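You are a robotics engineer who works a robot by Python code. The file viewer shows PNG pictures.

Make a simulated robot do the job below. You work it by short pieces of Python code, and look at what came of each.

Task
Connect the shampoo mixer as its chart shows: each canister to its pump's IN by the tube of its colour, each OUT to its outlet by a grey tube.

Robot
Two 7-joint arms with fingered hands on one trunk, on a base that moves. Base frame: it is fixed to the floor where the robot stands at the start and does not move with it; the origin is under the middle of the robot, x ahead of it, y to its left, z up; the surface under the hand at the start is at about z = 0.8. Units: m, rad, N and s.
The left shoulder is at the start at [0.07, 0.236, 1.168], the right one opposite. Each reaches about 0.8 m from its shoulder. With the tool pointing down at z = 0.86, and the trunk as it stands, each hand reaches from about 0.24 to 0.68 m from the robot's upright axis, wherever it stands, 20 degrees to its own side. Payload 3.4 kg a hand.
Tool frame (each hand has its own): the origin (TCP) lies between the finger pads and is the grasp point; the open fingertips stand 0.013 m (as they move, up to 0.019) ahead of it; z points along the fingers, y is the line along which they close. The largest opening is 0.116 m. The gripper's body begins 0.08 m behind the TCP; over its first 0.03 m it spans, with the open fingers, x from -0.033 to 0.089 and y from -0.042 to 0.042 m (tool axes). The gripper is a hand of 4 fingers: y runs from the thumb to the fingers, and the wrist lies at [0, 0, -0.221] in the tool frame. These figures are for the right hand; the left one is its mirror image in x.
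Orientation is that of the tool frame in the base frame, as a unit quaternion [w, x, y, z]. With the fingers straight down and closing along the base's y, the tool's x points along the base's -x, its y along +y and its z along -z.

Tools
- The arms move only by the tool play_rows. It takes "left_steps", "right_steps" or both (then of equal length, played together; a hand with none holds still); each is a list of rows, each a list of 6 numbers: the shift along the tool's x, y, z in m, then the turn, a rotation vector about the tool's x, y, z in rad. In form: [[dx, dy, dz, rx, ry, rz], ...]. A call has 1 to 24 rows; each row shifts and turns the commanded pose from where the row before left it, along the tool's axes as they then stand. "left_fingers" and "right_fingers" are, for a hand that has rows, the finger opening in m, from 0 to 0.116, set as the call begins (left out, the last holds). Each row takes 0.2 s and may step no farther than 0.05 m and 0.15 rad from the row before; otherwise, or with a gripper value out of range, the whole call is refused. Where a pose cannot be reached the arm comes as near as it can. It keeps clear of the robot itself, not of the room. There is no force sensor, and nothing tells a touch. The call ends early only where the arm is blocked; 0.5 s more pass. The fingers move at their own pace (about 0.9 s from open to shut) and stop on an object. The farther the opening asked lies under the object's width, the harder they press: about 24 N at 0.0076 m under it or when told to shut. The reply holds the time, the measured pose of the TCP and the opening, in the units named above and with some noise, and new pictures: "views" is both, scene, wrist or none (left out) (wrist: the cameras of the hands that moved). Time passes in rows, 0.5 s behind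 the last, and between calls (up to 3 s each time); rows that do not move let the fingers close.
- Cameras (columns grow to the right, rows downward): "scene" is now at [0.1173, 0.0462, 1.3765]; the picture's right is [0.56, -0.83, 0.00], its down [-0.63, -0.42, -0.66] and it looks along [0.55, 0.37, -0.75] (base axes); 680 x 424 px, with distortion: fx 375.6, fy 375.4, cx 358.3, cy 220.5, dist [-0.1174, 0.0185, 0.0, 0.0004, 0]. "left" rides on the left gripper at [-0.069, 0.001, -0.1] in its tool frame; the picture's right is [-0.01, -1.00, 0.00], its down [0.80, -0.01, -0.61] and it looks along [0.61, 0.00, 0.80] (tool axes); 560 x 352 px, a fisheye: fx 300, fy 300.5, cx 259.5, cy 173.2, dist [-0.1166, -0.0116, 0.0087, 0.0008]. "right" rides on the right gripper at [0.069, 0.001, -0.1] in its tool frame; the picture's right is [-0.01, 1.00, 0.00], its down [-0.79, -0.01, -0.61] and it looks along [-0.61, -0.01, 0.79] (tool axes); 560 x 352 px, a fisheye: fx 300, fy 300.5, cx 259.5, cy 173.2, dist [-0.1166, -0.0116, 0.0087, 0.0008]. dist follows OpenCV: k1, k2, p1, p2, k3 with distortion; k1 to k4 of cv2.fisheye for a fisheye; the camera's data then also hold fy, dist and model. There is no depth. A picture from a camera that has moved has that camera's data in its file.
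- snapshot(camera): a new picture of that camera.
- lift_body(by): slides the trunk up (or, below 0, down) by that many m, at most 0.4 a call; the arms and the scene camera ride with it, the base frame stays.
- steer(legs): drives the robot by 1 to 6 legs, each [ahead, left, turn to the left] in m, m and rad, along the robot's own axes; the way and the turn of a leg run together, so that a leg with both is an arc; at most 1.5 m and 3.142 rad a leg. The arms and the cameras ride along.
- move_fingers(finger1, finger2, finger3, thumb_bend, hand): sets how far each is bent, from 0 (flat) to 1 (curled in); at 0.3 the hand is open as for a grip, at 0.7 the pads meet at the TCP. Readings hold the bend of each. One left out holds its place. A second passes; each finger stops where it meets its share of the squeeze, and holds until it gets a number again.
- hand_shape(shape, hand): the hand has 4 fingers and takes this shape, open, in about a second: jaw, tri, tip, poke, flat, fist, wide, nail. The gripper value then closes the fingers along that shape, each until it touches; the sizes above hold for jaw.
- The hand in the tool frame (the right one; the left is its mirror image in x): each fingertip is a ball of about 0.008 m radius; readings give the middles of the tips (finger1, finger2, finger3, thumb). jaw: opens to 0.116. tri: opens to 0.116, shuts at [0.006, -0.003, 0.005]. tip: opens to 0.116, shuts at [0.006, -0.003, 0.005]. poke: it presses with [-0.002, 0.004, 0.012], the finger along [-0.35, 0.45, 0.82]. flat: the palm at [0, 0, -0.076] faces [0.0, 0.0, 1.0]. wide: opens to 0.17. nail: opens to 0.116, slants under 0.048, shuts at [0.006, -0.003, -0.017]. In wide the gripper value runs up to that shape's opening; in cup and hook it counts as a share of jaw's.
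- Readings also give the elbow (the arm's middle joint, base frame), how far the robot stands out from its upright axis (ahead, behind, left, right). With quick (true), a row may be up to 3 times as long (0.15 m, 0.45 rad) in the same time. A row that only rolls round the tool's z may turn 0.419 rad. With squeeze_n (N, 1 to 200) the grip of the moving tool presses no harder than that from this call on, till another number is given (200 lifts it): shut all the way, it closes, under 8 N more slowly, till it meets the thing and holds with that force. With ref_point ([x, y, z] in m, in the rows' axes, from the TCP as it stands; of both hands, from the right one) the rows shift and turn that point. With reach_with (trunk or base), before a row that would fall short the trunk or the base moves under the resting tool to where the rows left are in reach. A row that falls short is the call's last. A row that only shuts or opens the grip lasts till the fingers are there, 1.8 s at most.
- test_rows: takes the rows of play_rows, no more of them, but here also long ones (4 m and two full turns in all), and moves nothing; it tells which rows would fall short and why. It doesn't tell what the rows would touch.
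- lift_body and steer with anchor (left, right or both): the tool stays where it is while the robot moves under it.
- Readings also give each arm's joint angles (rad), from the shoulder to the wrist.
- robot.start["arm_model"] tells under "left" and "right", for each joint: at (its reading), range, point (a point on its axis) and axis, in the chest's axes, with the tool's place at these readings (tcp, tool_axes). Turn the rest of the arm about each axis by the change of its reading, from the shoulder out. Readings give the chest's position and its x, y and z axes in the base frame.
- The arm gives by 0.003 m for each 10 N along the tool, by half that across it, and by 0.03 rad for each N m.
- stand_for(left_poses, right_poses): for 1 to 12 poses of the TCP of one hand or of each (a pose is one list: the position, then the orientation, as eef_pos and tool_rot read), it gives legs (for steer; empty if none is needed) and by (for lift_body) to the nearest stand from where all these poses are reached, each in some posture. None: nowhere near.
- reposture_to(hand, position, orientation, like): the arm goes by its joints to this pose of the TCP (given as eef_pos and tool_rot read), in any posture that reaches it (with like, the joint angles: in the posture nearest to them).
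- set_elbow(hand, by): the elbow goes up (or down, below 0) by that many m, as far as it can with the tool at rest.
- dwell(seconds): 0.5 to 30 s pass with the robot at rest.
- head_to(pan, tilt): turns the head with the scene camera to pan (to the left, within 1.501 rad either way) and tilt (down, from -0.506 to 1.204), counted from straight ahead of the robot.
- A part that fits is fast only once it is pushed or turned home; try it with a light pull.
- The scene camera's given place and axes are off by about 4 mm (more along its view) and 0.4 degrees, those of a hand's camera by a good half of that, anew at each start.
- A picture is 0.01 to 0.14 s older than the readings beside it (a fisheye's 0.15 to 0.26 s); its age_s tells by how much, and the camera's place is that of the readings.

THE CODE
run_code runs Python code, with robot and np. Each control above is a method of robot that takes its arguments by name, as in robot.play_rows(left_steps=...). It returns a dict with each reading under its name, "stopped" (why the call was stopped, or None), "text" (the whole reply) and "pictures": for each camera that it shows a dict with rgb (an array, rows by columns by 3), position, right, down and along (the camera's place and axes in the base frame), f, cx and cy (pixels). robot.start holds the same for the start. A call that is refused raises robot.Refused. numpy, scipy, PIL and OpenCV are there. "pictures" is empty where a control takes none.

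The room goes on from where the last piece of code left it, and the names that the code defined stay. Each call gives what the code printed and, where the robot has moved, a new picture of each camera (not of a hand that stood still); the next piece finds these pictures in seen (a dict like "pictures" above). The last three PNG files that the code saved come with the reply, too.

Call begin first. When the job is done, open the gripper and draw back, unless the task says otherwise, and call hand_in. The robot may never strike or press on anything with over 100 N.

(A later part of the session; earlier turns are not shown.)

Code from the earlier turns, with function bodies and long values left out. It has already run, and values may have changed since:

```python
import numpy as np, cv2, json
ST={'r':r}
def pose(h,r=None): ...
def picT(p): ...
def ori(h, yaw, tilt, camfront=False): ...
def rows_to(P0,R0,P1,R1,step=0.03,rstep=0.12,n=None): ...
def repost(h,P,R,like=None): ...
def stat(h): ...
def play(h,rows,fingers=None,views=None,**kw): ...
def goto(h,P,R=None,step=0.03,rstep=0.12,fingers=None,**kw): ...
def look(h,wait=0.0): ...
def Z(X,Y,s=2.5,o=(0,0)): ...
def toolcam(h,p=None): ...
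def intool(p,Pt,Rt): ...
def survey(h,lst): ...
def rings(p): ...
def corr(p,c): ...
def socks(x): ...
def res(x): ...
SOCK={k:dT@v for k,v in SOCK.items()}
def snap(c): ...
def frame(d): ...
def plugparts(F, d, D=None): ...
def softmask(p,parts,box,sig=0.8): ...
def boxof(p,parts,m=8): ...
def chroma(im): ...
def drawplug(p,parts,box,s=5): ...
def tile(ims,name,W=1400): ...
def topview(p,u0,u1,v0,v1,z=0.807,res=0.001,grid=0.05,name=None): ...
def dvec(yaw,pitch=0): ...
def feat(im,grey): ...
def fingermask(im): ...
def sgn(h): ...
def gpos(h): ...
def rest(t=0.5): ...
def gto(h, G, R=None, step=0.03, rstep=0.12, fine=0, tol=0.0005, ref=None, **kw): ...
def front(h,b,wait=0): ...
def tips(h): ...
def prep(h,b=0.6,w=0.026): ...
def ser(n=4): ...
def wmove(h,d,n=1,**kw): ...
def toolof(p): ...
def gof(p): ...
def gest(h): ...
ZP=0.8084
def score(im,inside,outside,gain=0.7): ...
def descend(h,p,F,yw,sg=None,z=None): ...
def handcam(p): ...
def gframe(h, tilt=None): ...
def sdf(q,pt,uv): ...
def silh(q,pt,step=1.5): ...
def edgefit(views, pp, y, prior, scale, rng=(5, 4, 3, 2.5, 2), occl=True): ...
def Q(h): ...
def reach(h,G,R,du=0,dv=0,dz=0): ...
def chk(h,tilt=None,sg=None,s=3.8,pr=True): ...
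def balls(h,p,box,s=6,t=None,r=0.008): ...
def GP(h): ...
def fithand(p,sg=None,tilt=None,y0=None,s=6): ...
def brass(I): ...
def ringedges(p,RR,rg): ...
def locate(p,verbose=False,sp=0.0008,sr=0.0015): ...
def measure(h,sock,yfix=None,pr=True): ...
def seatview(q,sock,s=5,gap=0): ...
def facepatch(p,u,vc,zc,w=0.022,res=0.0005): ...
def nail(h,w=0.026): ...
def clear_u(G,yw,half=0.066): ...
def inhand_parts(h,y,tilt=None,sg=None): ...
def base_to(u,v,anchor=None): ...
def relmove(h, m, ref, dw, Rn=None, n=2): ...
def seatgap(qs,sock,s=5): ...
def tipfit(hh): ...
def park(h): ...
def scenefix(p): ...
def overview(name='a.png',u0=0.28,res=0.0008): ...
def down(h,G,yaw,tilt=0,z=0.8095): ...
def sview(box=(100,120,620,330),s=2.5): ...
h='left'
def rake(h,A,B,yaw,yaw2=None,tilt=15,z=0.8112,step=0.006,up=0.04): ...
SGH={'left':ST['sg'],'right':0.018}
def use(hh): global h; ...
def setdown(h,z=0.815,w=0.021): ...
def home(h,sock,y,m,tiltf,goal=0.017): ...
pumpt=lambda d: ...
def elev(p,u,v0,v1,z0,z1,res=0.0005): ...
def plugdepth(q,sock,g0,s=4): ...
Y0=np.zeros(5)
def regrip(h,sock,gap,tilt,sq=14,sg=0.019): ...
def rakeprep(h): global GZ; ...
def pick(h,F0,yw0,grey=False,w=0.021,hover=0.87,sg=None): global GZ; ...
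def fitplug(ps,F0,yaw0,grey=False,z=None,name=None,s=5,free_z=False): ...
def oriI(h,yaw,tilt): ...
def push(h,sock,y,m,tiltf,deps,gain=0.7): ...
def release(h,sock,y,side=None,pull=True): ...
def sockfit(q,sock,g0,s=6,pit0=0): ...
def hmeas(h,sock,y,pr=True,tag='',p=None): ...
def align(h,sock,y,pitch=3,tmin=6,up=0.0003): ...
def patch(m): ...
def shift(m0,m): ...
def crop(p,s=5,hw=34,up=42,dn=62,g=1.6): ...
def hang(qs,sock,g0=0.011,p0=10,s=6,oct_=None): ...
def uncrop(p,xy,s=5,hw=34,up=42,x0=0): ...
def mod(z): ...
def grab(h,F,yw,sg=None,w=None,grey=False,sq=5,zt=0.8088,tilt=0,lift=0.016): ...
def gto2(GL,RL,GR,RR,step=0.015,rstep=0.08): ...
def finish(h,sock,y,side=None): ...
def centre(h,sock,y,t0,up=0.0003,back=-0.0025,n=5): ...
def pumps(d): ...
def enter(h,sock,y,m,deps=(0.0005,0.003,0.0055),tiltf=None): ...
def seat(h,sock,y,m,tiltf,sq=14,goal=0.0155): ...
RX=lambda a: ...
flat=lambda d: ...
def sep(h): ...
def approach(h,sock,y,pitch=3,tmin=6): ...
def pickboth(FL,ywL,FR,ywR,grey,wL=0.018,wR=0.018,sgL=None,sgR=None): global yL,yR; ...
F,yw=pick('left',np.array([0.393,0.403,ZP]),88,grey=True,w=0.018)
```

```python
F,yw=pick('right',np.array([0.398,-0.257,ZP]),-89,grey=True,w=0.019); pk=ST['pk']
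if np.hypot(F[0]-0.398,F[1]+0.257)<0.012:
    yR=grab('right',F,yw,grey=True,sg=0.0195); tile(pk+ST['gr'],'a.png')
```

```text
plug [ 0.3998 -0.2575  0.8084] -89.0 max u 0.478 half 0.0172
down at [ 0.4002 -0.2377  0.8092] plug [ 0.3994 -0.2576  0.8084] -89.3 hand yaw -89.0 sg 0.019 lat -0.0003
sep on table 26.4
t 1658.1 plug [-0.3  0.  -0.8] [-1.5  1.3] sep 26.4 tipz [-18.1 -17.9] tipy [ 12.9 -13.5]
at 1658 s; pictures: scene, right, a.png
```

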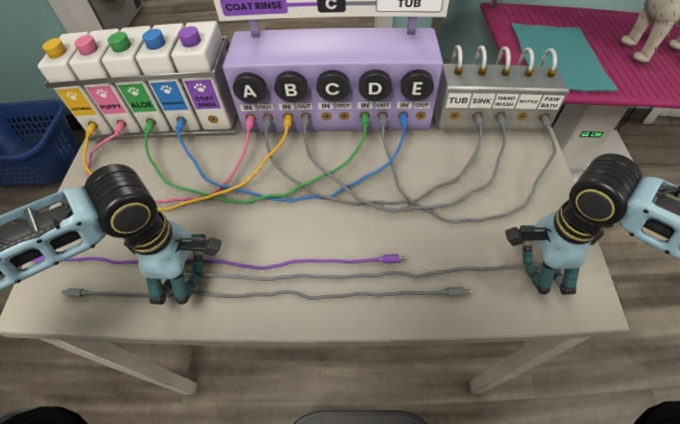

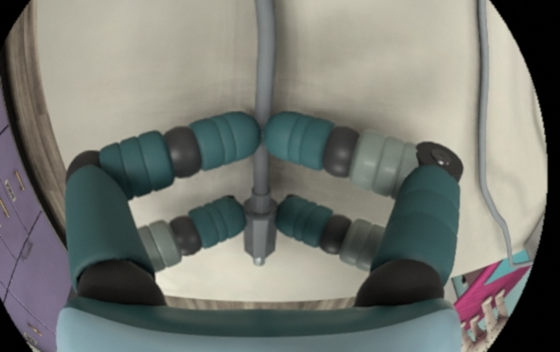

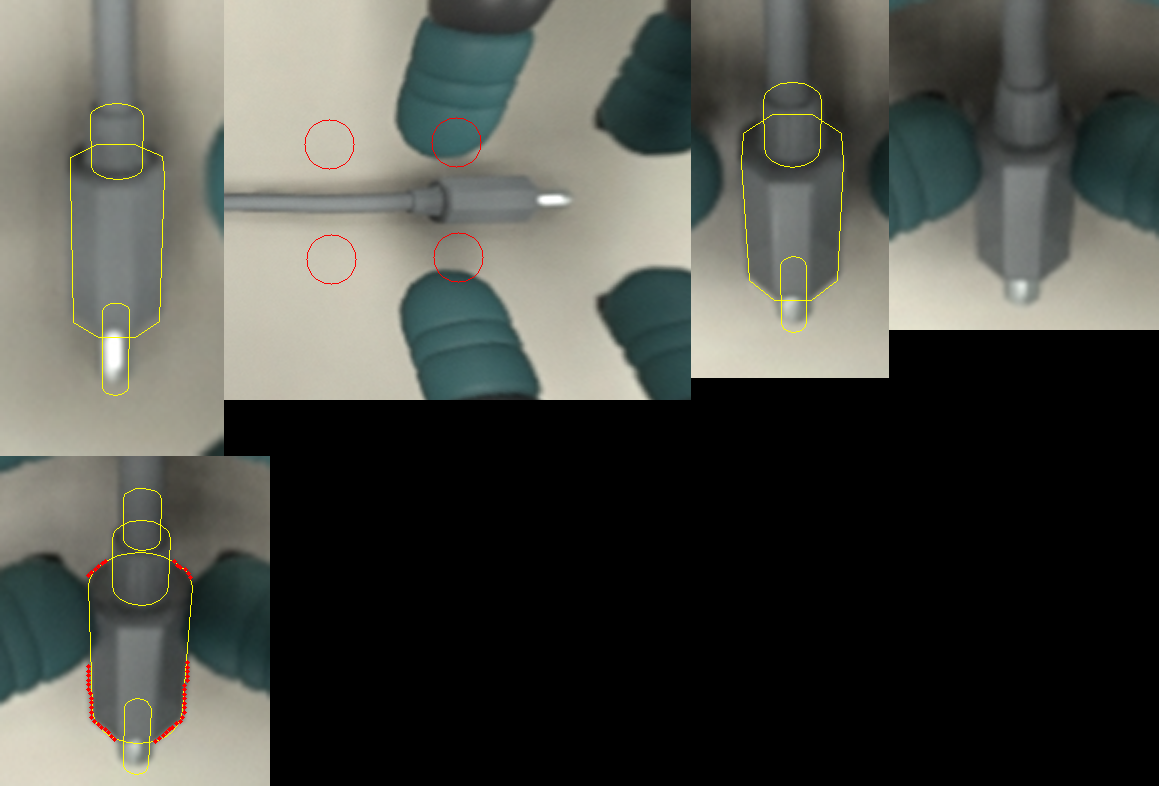

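```python
gto2((0.395,0.372,0.95),ori('left',80,0),(0.40,-0.228,0.95),ori('right',-82,0),step=0.015)
gto2((0.44,0.345,0.99),ori('left',60,0),(0.44,-0.195,0.99),ori('right',-60,0),step=0.02)
base_to(0.125,0.04); rest()
gto2((0.62,0.135,0.95),ori('left',5,3),(0.63,-0.125,0.93),ori('right',-5,3),step=0.015); rest()
print(reach('right',(0.711,SOCK['Tub'][1],0.845),ori('right',0,12)), reach('left',(0.711,SOCK['Cout'][1],0.845),RX(-10)@ori('left',0,20)))
use('right'); ROLL=0
gto(h,(0.640,SOCK['Tub'][1],0.86),oriI(h,0,6),step=0.012,rstep=0.06); rest()
fits=[chk(h,0) for i in range(3)]; y=np.median([f[1] for f in fits],0)
m,ims=approach(h,'Tub',y); tile([fits[-1][4]]+ims,'a.png')
```

```text
base [0.122  0.0391 1.17  ] -0.005
(array([ 1.09,  0.53, -1.27,  1.38,  1.01, -1.39, -0.77]), np.float64(0.0), array([ 0.42, -0.32,  1.06])) (array([ 1.09,  0.46, -1.34,  1.44,  0.94, -1.18, -0.54]), np.float64(0.0), array([0.42, 0.37, 1.06]))
t 1674.2 plug [-0.2  0.1 -0.8] [-1.5 -0.3] sep 26.4 tipz [-18.1 -17.9] tipy [ 12.9 -13.5]
t 1674.2 plug [-0.2  0.1 -0.9] [-1.4 -0.4] sep 26.4 tipz [-18.1 -17.9] tipy [ 12.9 -13.5]
t 1674.2 plug [-0.2  0.1 -0.8] [-1.5 -0.4] sep 26.4 tipz [-18.1 -17.9] tipy [ 12.9 -13.5]
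a0 depth -2.4 tip [-0.3 -1. ] C [-0.2 -4.2] tilt 6.0 edges 174 sep 26.4
a1 depth -2.3 tip [-0.4  0.2] C [-0.2 -3.1] tilt 6.0 edges 170 sep 26.4
at 1689 s; pictures: scene, right, left, a.png
```

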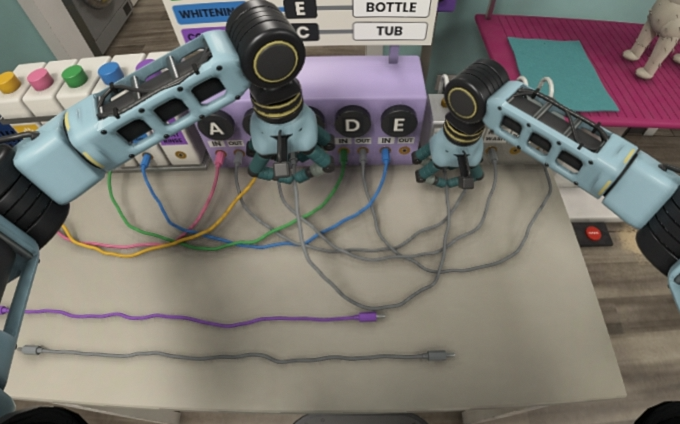

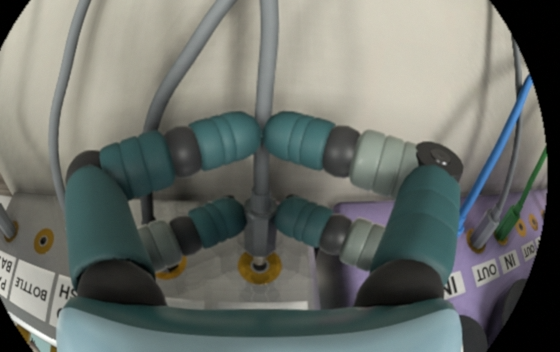

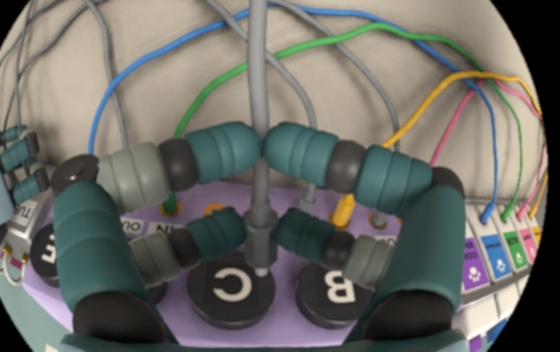

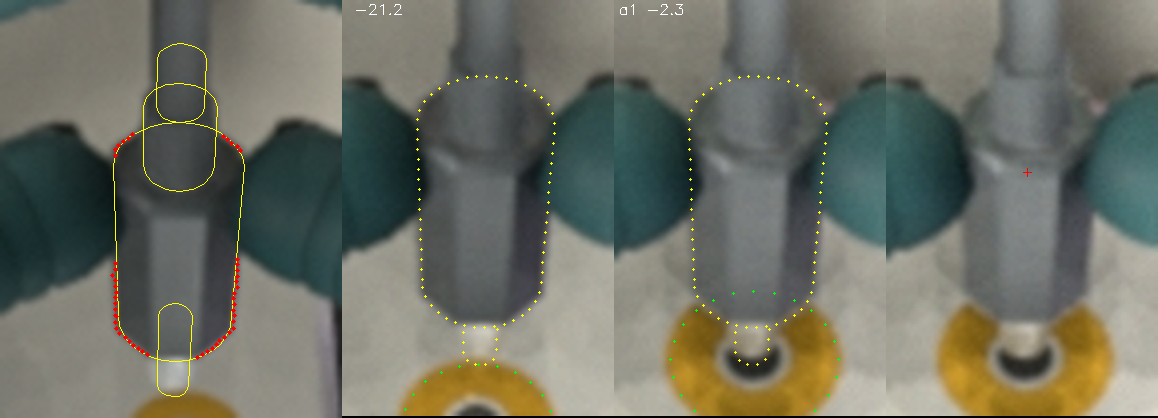

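```python
def seat(h,sock,y,m,tiltf,sq=14,goal=0.0155):
    m,ims,ok=enter(h,sock,y,m,tiltf=tiltf); ims=ims[-1:]
    if not ok: print('NOT ENTERED'); return m,ims,False
    play(h,[[0]*6],fingers=0.0,squeeze_n=sq); rest(0.5); c0=m['c0']; m=hmeas(h,sock,y,tag='sq'); m['c0']=c0; m0=m
    for d in (0.0075,0.0098):
        m,im=push(h,sock,y,m,tiltf,(d,)); s=shift(m0,m); print('   shift',s)
        if abs(s[1])>3 and (s[2]>0.78 or sep(h)<21.5): print('SLIP'); return m,ims+im,False
    ims+=im; m,im=home(h,sock,y,m,tiltf,goal=goal); print('   shift',shift(m0,m)); return m,ims+im[-3:],True
y[4]-=1.2; m=centre(h,'Tub',y,6)
m,ims,ok=seat(h,'Tub',y,m,lambda d:min(12,pumps(d))); print(ok)
if ok and m['dep']>0.014:
    yy,im2=finish(h,'Tub',y); ims=ims[-2:]+im2
tile(ims,'a.png')
```

```text
a0 depth -3.1 tip [ 1.4 -0.1] C [ 1.5 -2.6] tilt 5.9 edges 170 sep 26.4
a1 depth -1.3 tip [ 0.5 -0.8] C [ 0.6 -3.3] tilt 6.0 edges 168 sep 26.4
a2 depth -3.6 tip [-0.3  1.3] C [-0.2 -1.2] tilt 6.0 edges 173 sep 26.4
a3 depth -2.3 tip [0.5 0.4] C [ 0.6 -2.1] tilt 6.0 edges 168 sep 26.4
p0 depth 0.6 tip [-0.4  0.1] C [-0.5 -2.3] tilt 5.7 edges 145 sep 26.4
   shift (np.int64(0), np.int64(0), 0.98)
p3 depth 2.3 tip [-0.8  0.8] C [-0.7 -1.9] tilt 6.2 edges 141 sep 26.4
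   shift (np.int64(0), np.int64(0), 0.98)
p6 depth 4.3 tip [0.2 1.3] C [ 0.3 -1.4] tilt 6.2 edges 139 sep 26.4
   shift (np.int64(0), np.int64(-1), 0.97)
sq depth 4.5 tip [0.3 1.2] C [ 0.3 -1.4] tilt 6.2 edges 136 sep 25.0
p8 depth 7.3 tip [0.3 3.3] C [ 0.2 -0.7] tilt 8.5 edges 131 sep 25.0
   shift (np.int64(0), np.int64(1), 0.95)
p10 depth 8.4 tip [0.4 4.9] C [ 0.6 -0.6] tilt 11.0 edges 131 sep 25.0
   shift (np.int64(0), np.int64(1), 0.95)
p12 depth 12.1 tip [-0.1  6.1] C [-0.2  0.1] tilt 12.0 edges 121 sep 23.8
p14 depth 13.8 tip [0.1 5.5] C [ 0.1 -0.6] tilt 12.0 edges 121 sep 23.8
p17 depth 14.9 tip [0.2 5.8] C [ 0.3 -0.4] tilt 12.2 edges 117 sep 23.6
p18 depth 16.1 tip [0.8 6.2] C [0.7 0. ] tilt 12.2 edges 119 sep 23.6
   shift (np.int64(0), np.int64(2), 0.83)
True
pull: hand came back -0.1 of 5 mm
Tub gap mm -0.4 yaw,pitch [-0.2  2.3] edges [52, 58]
at 1728 s; pictures: scene, right, a.png
```

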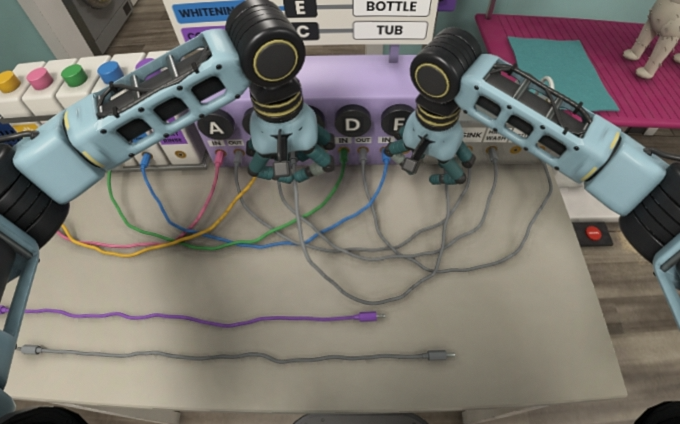

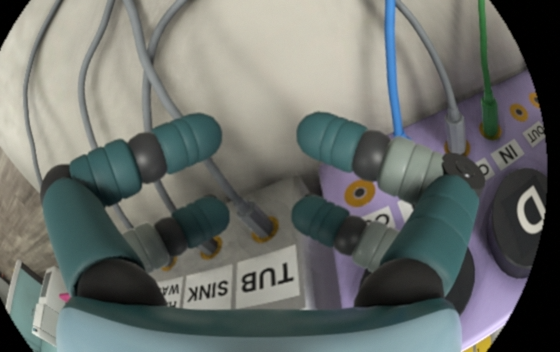

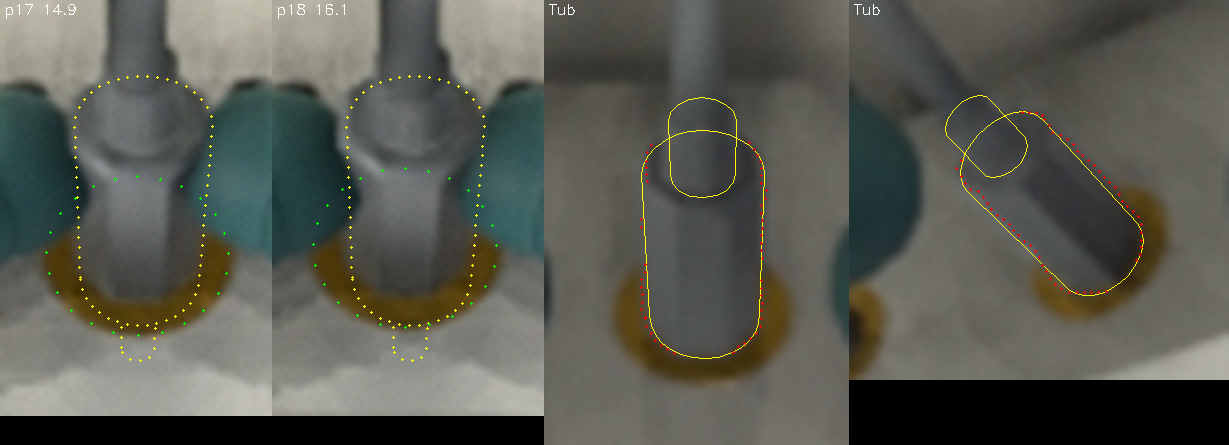

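```python
gto('right',(0.58,-0.20,0.97),None)
use('left'); ROLL=-10
gto(h,(0.636,SOCK['Cout'][1],0.862),oriI(h,0,6),step=0.012,rstep=0.06); rest()
fits=[chk(h,0) for i in range(3)]; y=np.median([f[1] for f in fits],0)
m,ims=approach(h,'Cout',y); tile([fits[-1][4]]+ims,'a.png')
```

```text
t 1733.6 plug [-0.3 -0.1 -1.6] [ 2.4 -0.6] sep 25.6 tipz [-18.7 -17.9] tipy [ 12.9 -12.7]
t 1733.6 plug [-0.3 -0.1 -1.6] [ 2.4 -0.6] sep 25.6 tipz [-18.7 -17.9] tipy [ 12.9 -12.7]
t 1733.6 plug [-0.3 -0.1 -1.6] [ 2.5 -0.8] sep 25.6 tipz [-18.7 -17.9] tipy [ 12.9 -12.7]
a0 depth -2.3 tip [ 0.5 -0. ] C [-0.1 -3. ] tilt 5.9 edges 116 sep 25.6
at 1738 s; pictures: scene, right, left, a.png
```

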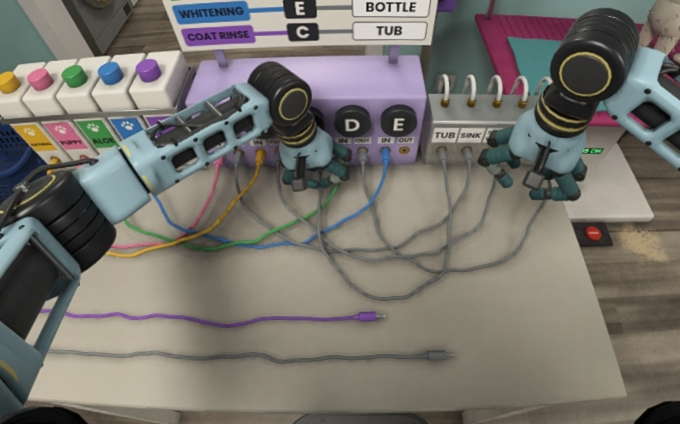

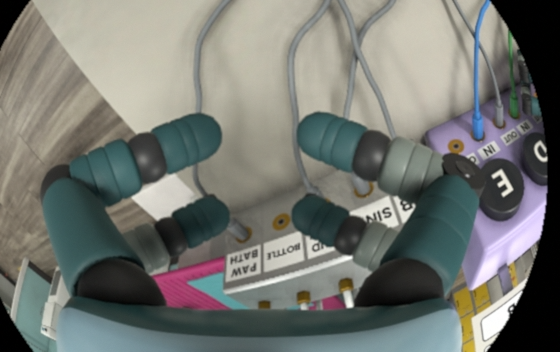

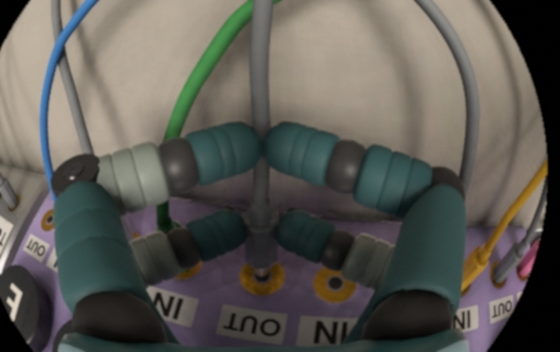

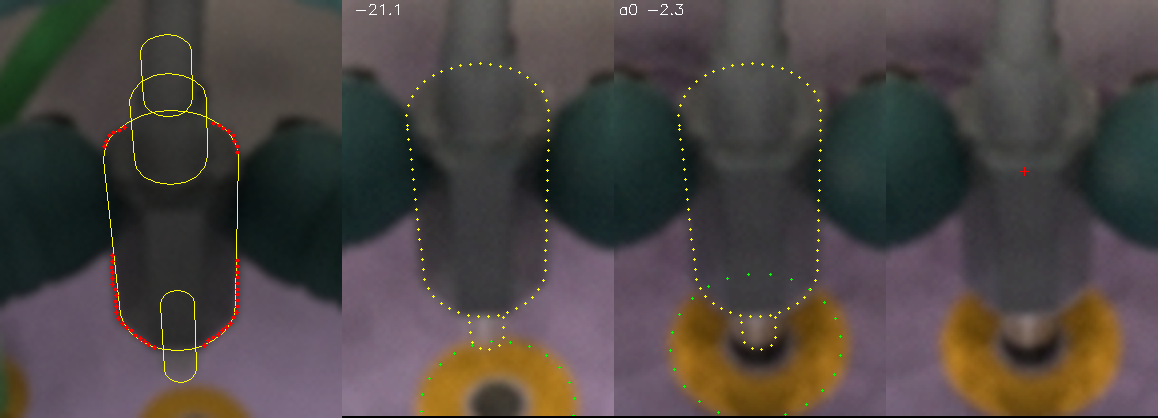

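```python
ST['sg']=0.018; y[2]=-0.001; y[3]=2.0; m=centre(h,'Cout',y,6); im0=m['im']
m,ims,ok=seat(h,'Cout',y,m,pumps); print(ok)
if ok and m['dep']>0.014:
    yy,im2=finish(h,'Cout',y,side=30); ims=ims[-2:]+im2
tile([im0]+ims,'a.png')
```

```text
a0 depth -2.9 tip [0.3 0.6] C [-0.3 -2.3] tilt 5.9 edges 112 sep 25.6
p0 depth 0.8 tip [ 0.1 -0.9] C [-0.5 -3.9] tilt 6.0 edges 117 sep 25.6
   shift (np.int64(0), np.int64(0), 0.97)
p3 depth 2.5 tip [-0.3  0.3] C [-1.  -2.7] tilt 6.0 edges 111 sep 25.6
   shift (np.int64(0), np.int64(0), 0.95)
p6 depth 5.7 tip [0.2 1.6] C [-0.4 -1.7] tilt 6.6 edges 107 sep 25.6
   shift (np.int64(0), np.int64(0), 0.95)
sq depth 6.1 tip [0.2 1.5] C [-0.4 -1.8] tilt 6.6 edges 111 sep 24.3
p8 depth 6.8 tip [0.7 4.5] C [ 0.  -0.6] tilt 9.8 edges 109 sep 24.3
   shift (np.int64(0), np.int64(0), 0.85)
p10 depth 8.7 tip [0.5 6.9] C [-0.7  0.4] tilt 12.4 edges 95 sep 24.3
   shift (np.int64(-1), np.int64(0), 0.66)
p12 depth 10.0 tip [0.9 7.3] C [-0.7 -0.6] tilt 15.0 edges 88 sep 24.3
p14 depth 14.8 tip [1.5 9.3] C [-0.  -0.1] tilt 17.6 edges 80 sep 24.3
p17 depth 15.8 tip [ 1.5 10.9] C [-0.5  0.4] tilt 19.8 edges 75 sep 24.3
   shift (np.int64(-6), np.int64(-3), 0.52)
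True
pull: hand came back 0.6 of 5 mm
Cout gap mm -0.7 yaw,pitch [-2.3  4.6] edges [56, 55]
at 1761 s; pictures: scene, left, a.png
```

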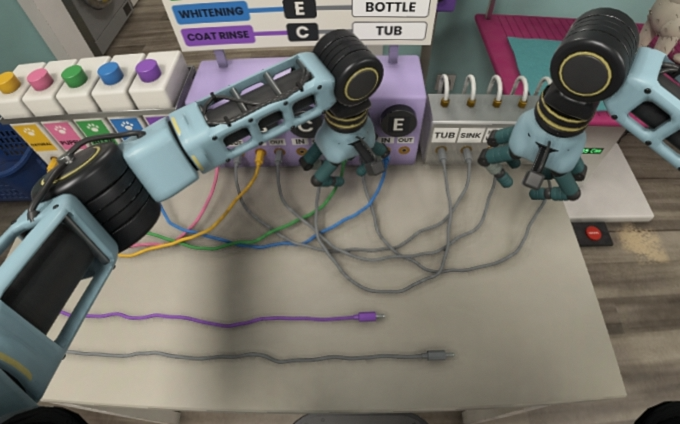

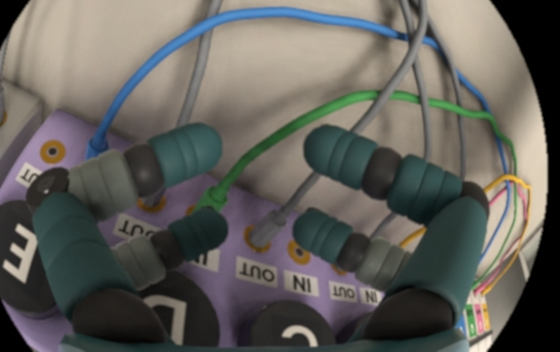

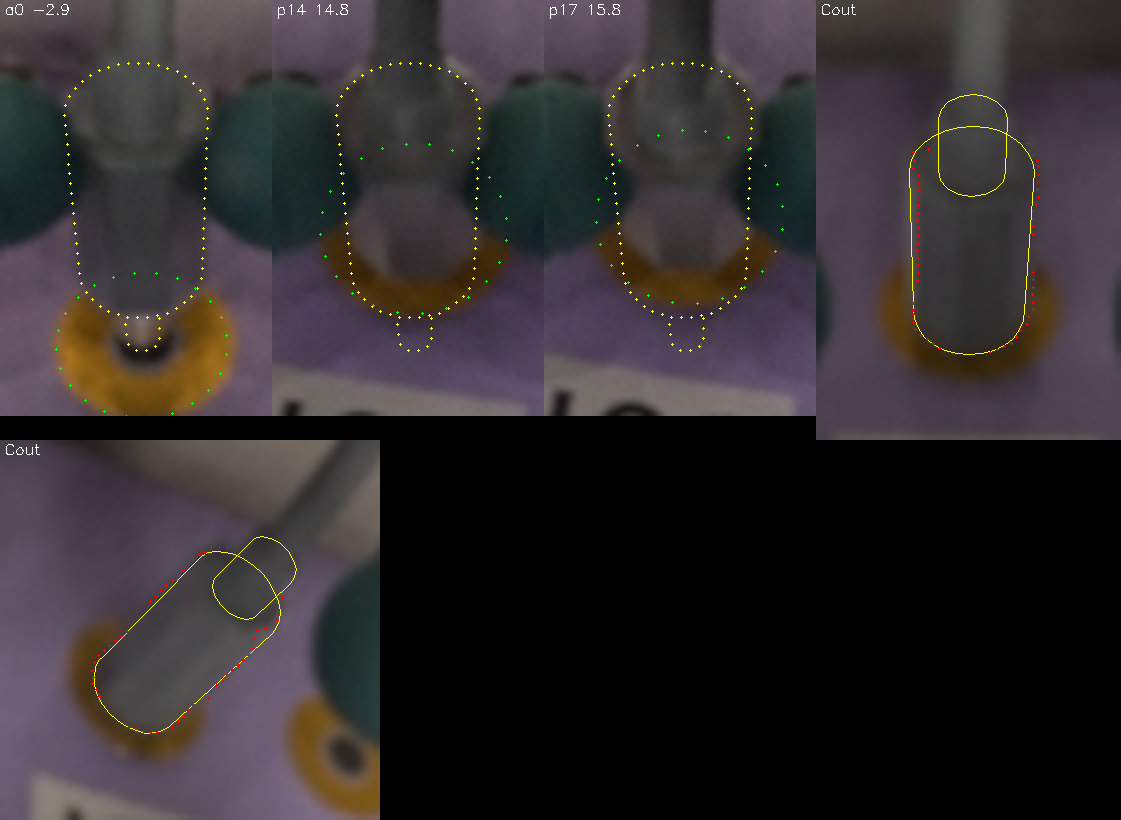

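```python
ROLL=0
gto('left',(0.58,0.20,0.97),ori('left',10,3)); rest()
S=SOCK['Eout']
for du in (0,0.04,0.08):
    print(du,reach('left',(0.711,S[1],0.845),RX(16)@ori('left',0,20),du,-0.01),reach('left',(0.69,S[1],0.845),RX(16)@ori('left',0,6),du,-0.01))
P0,R0=pose('left'); R1=RX(16)@ori('left',0,20); P1=np.array([0.711,S[1],0.845])-R1@GP('left')
r=robot.test_rows(left_steps=rows_to(P0,R0,P1,R1,0.04,0.12)); print(r['text'][:700])
print(ST['r']['stands out'])
```

```text
0 (array([ 1.24, -0.38, -1.57,  0.55,  0.85, -1.39, -0.58]), np.float64(0.0095), array([0.42, 0.13, 1.09])) (array([ 1.29, -0.38, -1.57,  0.51,  1.09, -1.51, -0.64]), np.float64(0.0232), array([0.43, 0.13, 1.1 ]))
0.04 (array([ 1.23, -0.29, -1.6 ,  0.81,  0.85, -1.5 , -0.43]), np.float64(0.0002), array([0.47, 0.16, 1.08])) (array([ 1.26, -0.38, -1.56,  0.6 ,  1.06, -1.58, -0.56]), np.float64(0.0028), array([0.46, 0.13, 1.1 ]))
0.08 (array([ 1.2 , -0.2 , -1.61,  1.07,  0.83, -1.6 , -0.29]), np.float64(0.0001), array([0.52, 0.18, 1.07])) (array([ 1.21, -0.26, -1.53,  0.92,  1.01, -1.68, -0.39]), np.float64(0.0002), array([0.51, 0.16, 1.08]))
left hand would fall short: row 8 (row 8: the arm would meet the robot's body; short by 0.022 m and 0.035 rad; no clear posture reaches the last pose from here; it does with the base 0.1 m ahead and 0.0 to the left; it does with the tool turned by [0.157, -0.471, -0.14] rad about the base axes; with reach_with the robot looks for a place from which the rows are in reach)
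left fingertips at the last pose, as now bent (base frame): [[0.664, 0.141, 0.825], [0.699, 0.149, 0.837], [0.687, 0.185, 0.849], [0.652, 0.178, 0.835]]
[0.5, 0.263, 0.48, 0.521]
at 1764 s; pictures: scene, left
```

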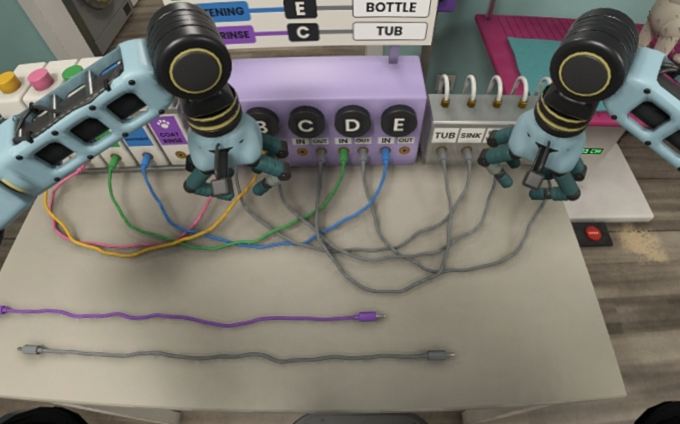

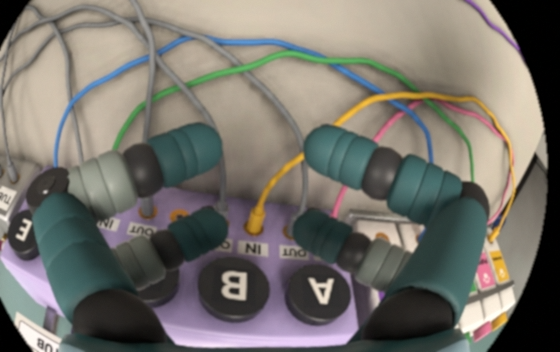

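```python
gto2((0.52,0.33,0.97),ori('left',60,0),(0.52,-0.22,0.97),ori('right',-60,0),step=0.03,rstep=0.1)
base_to(0.04,0.29); rest()
pickboth(np.array([0.422,0.671]),90,np.array([0.425,0.013]),-90,False,wL=0.019,wR=0.019,sgL=0.019,sgR=0.0212)
```

```text
base [0.0377 0.2851 1.1696] -0.009
plug [0.4223 0.6731 0.8084] 90.0 max u 0.501 half 0.0172
down at [0.4237 0.654  0.8091] plug [0.4236 0.6716 0.8084] 90.0 hand yaw 90.3 sg 0.0173 lat 0.0006
sep on table 25.9
t 1782.6 plug [0.  0.1 0.3] [ 2.5 -0.9] sep 25.9 tipz [-16.9 -18.3] tipy [ 12.8 -13.1]
plug [0.4232 0.0125 0.8084] -87.9 max u 0.501 half 0.0174
down at [0.4238 0.0341 0.8091] plug [0.4236 0.0142 0.8084] -87.5 hand yaw -87.7 sg 0.0206 lat -0.0007
sep on table 26.3
t 1796.2 plug [-0.3 -0.1 -1.3] [-0.5  1.5] sep 26.1 tipz [-18.1 -17.8] tipy [ 12.7 -13.4]
at 1796 s; pictures: scene, right, left, a.png
```

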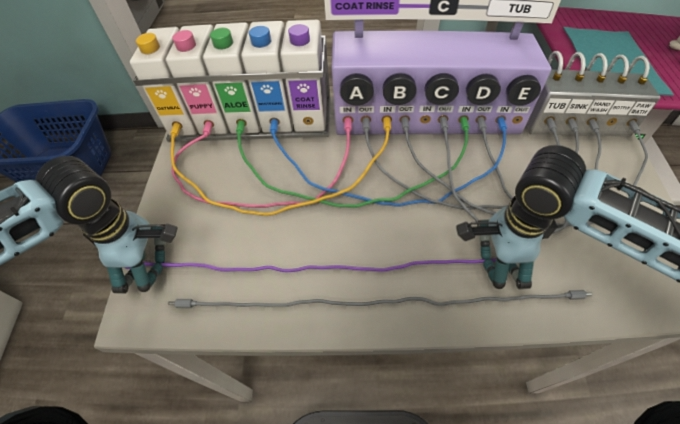

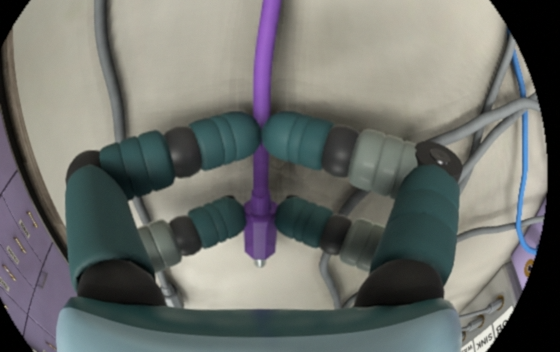

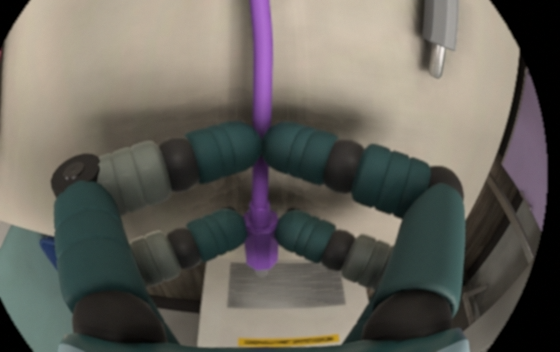

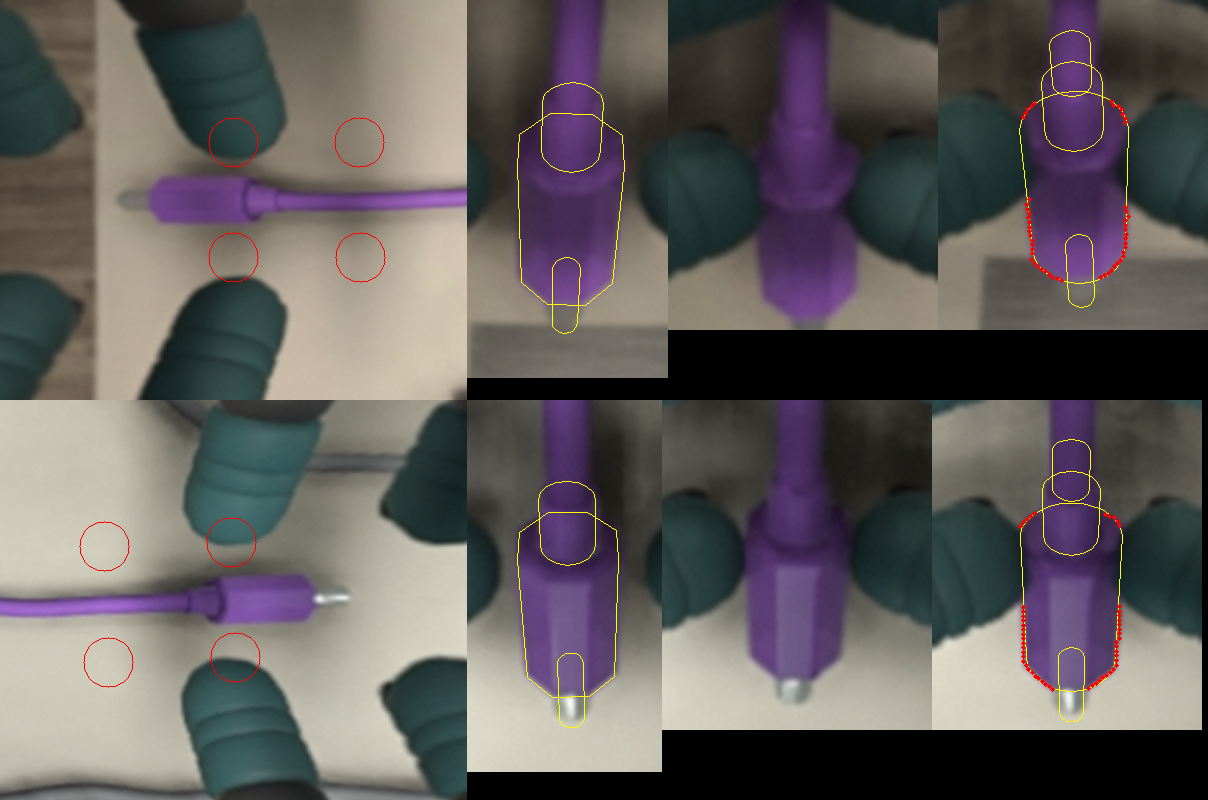

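```python
SGH['left']=0.018
gto2((0.425,0.644,0.95),ori('left',80,0),(0.425,0.044,0.95),ori('right',-80,0),step=0.015)
gto2((0.46,0.60,0.99),ori('left',60,0),(0.46,0.06,0.99),ori('right',-60,0),step=0.02)
base_to(0.13,0.27); rest()
gto2((0.63,0.385,0.93),ori('left',5,3),(0.62,0.12,0.95),ori('right',-5,3),step=0.015); rest()
use('left'); ROLL=0
gto(h,(0.638,SOCK['Coat'][1],0.86),oriI(h,0,6),step=0.012,rstep=0.06); rest()
fits=[chk(h,0) for i in range(3)]; y=np.median([f[1] for f in fits],0)
m,ims=approach(h,'Coat',y); tile([fits[-1][4]]+ims,'a.png')
```

```text
base [0.1274 0.2708 1.1681] -0.011
t 1811.4 plug [ 0.   0.4 -2.3] [ 3. -9.] sep 24.3 tipz [-17.7 -17.5] tipy [ 11.7 -12.6]
t 1811.4 plug [ 0.   0.4 -2.3] [ 2.9 -9.3] sep 24.3 tipz [-17.7 -17.5] tipy [ 11.7 -12.6]
t 1811.4 plug [ 0.   0.4 -2.3] [ 3.1 -9.2] sep 24.3 tipz [-17.7 -17.5] tipy [ 11.7 -12.6]
a0 depth -2.3 tip [ 0.1 -0.4] C [-0.1 -0.2] tilt 8.8 edges 83 sep 24.3
a1 depth -2.6 tip [-0.3  1.1] C [-0.4  1.3] tilt 8.8 edges 87 sep 24.3
a2 depth -1.0 tip [0.4 0. ] C [0.3 0.3] tilt 8.8 edges 82 sep 24.3
at 1818 s; pictures: scene, right, left, a.png
```

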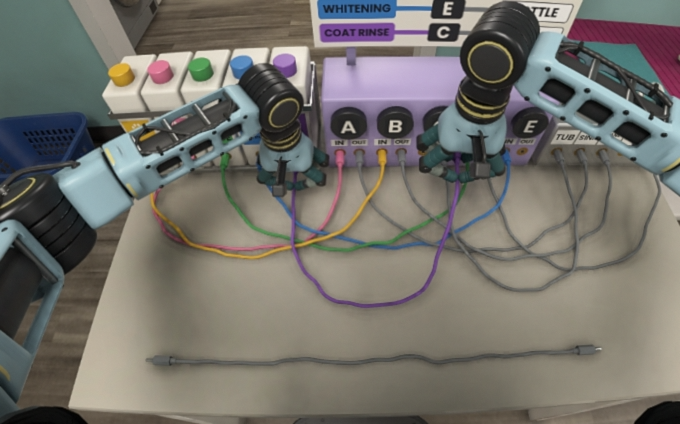

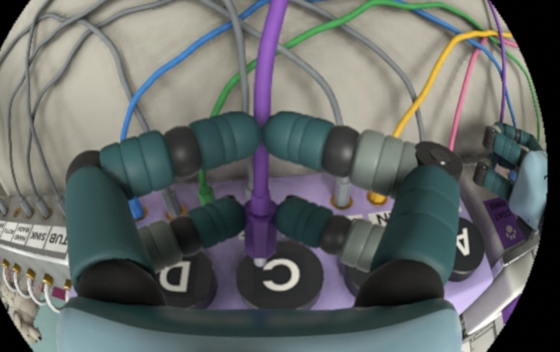

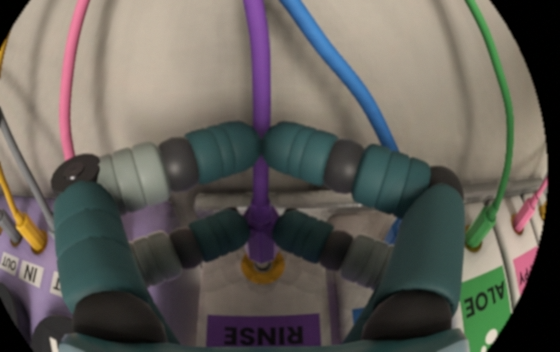

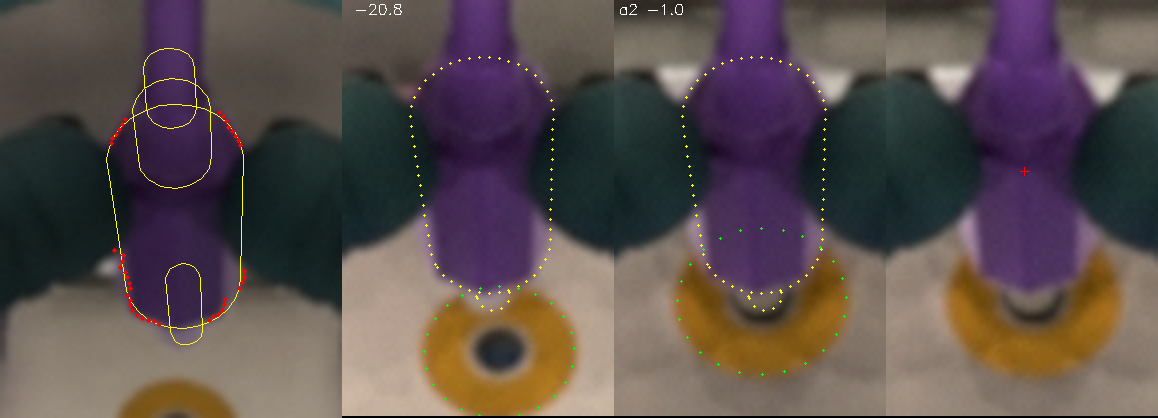

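```python
m,ims,ok=enter(h,'Coat',y,m,deps=(0.0015,0.004,0.0062)); print(ok); tile(ims+[crop(m['p'],4)],'a.png')
```

```text
p2 depth 1.4 tip [-0.4  0.4] C [-0.3  0.3] tilt 9.2 edges 78 sep 23.2
   shift (np.int64(0), np.int64(-1), 0.95)
p4 depth 2.4 tip [-0.5  1.2] C [-0.4  1.5] tilt 8.7 edges 81 sep 23.2
   shift (np.int64(0), np.int64(-1), 0.93)
p6 depth 5.6 tip [-0.2  1.6] C [-0.1  1.7] tilt 9.2 edges 79 sep 23.2
   shift (np.int64(0), np.int64(-1), 0.94)
True
at 1822 s; pictures: scene, left, a.png
```

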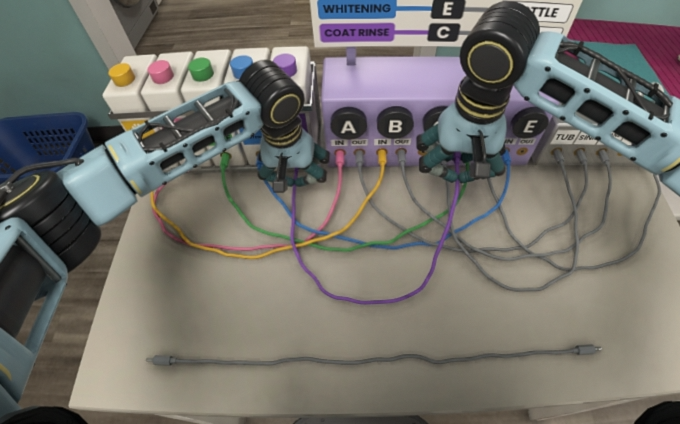

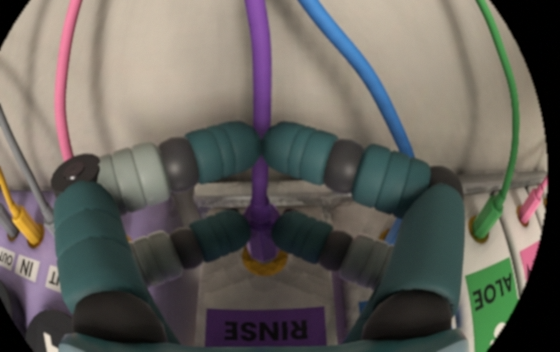

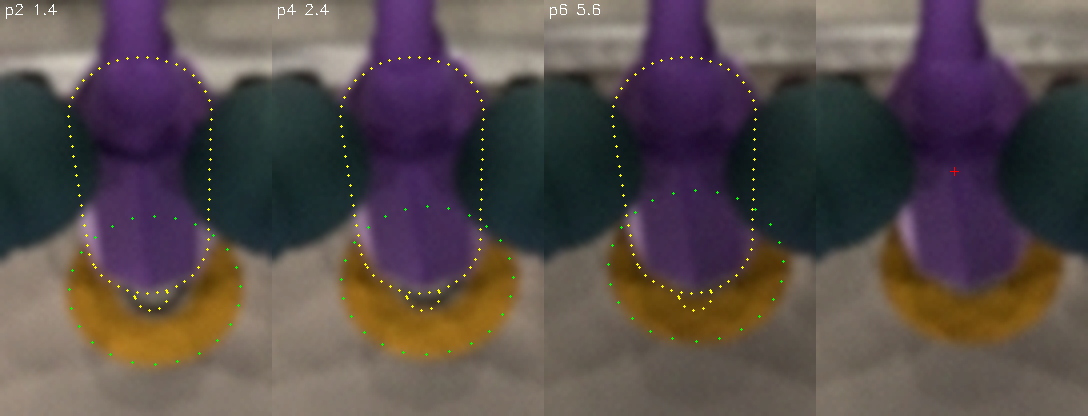

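```python
relmove(h,m,m['CT'],(0.002,0,-0.0012)); m=hmeas(h,'Coat',y,tag='p'); ims=[crop(m['p'],4)]
play(h,[[0]*6],fingers=0.016); rest(0.7); m=hmeas(h,'Coat',Y0,tag='open'); ims.append(crop(m['p'],4))
z,im=hang([m['q']],'Coat',0.008,3,s=4); tile(ims+im,'a.png')
```

```text
p depth 7.1 tip [0.  0.5] C [0.2 0.5] tilt 9.3 edges 81 sep 23.2
open depth 8.5 tip [-1.6  7.5] C [0.1 2.3] tilt 9.1 edges 67 sep 33.7
Coat gap 4.5 yaw 0.8 pitch 7.5 [1.  0.4] [80]
at 1825 s; pictures: scene, left, a.png
```

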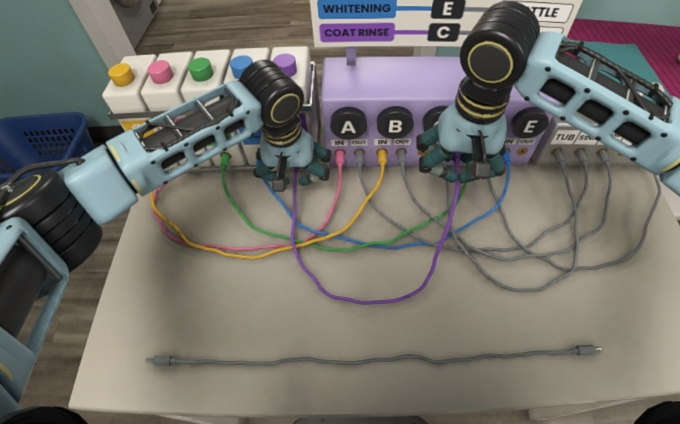

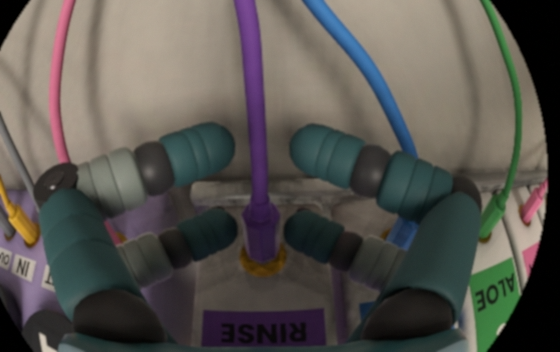

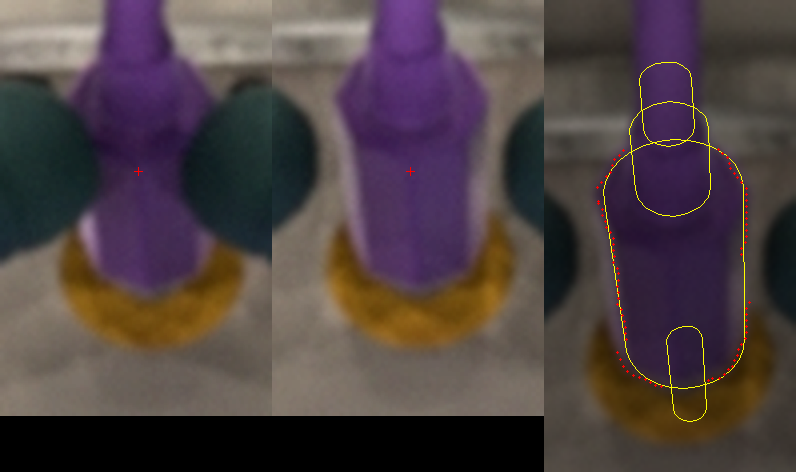

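```python
ST['sg']=0.019; tgt=np.array([-0.025,0.0003,-0.0019])
for i in range(3):
    m=hmeas(h,'Coat',Y0,pr=False); e=tgt-m['C']; print(np.round(m['C']*1000,1))
    if np.linalg.norm(e)<0.0007: break
    relmove(h,m,m['CT'],e,oriI(h,0,7) if i==0 else None)
play(h,[[0]*6],fingers=0.0,squeeze_n=6); rest(0.7); m=hmeas(h,'Coat',Y0,tag='grip'); ims=[crop(m['p'],4)]
if sep(h)>25:
    relmove(h,m,m['CT'],(0,-0.7*m['C'][1],-0.7*m['C'][2])); play(h,[[0]*6],fingers=0.0,squeeze_n=14); rest(0.5); m=hmeas(h,'Coat',Y0,tag='sq'); m['c0']=0; ims.append(m['im'])
    m,im=push(h,'Coat',Y0,m,lambda d:8,(0.0105,)); ims+=im
    m,im=home(h,'Coat',Y0,m,lambda d:10,goal=0.0165); ims+=im[-2:]
tile(ims,'a.png')
```

```text
[-23.9   0.2   2.3]
[-24.6  -0.2  -2.3]
[-25.3  -0.4  -2.2]
grip depth 8.6 tip [0.1 2. ] C [-0.  -2.1] tilt 7.1 edges 84 sep 26.4
sq depth 8.5 tip [-0.1  3.3] C [-0.3 -0.9] tilt 7.1 edges 83 sep 25.2
p10 depth 9.2 tip [0.5 3.9] C [ 0.5 -0.8] tilt 7.9 edges 82 sep 25.2
p12 depth 10.3 tip [0.3 5.9] C [0.3 0.1] tilt 10.0 edges 83 sep 25.2
p14 depth 14.1 tip [0.5 6.3] C [0.5 0.5] tilt 10.1 edges 74 sep 25.2
p17 depth 15.1 tip [0.1 6.2] C [0.1 0.3] tilt 10.1 edges 82 sep 25.2
p18 depth 15.4 tip [0.1 6. ] C [0.1 0. ] tilt 10.2 edges 77 sep 25.2
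p18 depth 17.0 tip [-0.1  6.3] C [-0.1  0.4] tilt 10.2 edges 84 sep 24.6
at 1841 s; pictures: scene, left, a.png
```

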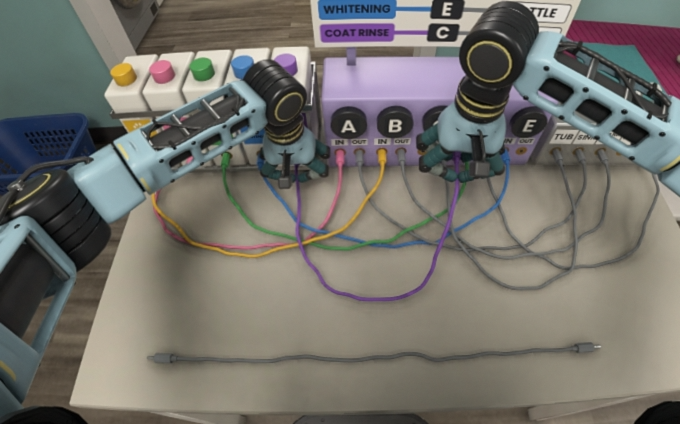

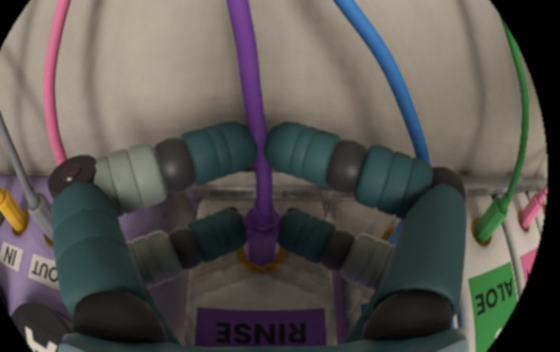

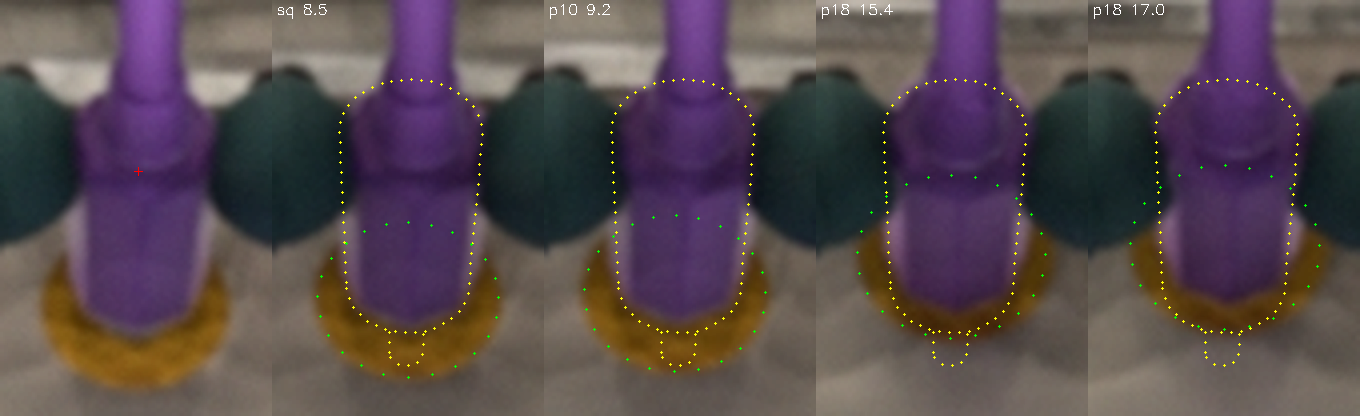

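```python
yy,ims=finish(h,'Coat',Y0,side=-30)
gto('left',(0.58,0.45,0.97),None)
use('right'); ROLL=-3
gto(h,(0.632,SOCK['Cin'][1],0.872),oriI(h,0,6),step=0.012,rstep=0.06); rest()
fits=[chk(h,0) for i in range(3)]; y=np.median([f[1] for f in fits],0); tile(ims+[fits[-1][4]],'a.png'); print(ST['sg'])
```

```text
pull: hand came back -0.1 of 5 mm
Coat gap mm -0.4 yaw,pitch [0.6 0.2] edges [64, 57]
t 1854.2 plug [-0.3  0.  -1.4] [-0.7 -0.1] sep 26.1 tipz [-18.1 -17.8] tipy [ 12.7 -13.4]
t 1854.2 plug [-0.3  0.  -1.3] [-0.7 -0.3] sep 26.1 tipz [-18.1 -17.8] tipy [ 12.7 -13.4]
t 1854.2 plug [-0.3  0.  -1.3] [-0.7 -0.3] sep 26.1 tipz [-18.1 -17.8] tipy [ 12.7 -13.4]
0.02057301376302223
at 1854 s; pictures: scene, right, left, a.png
```

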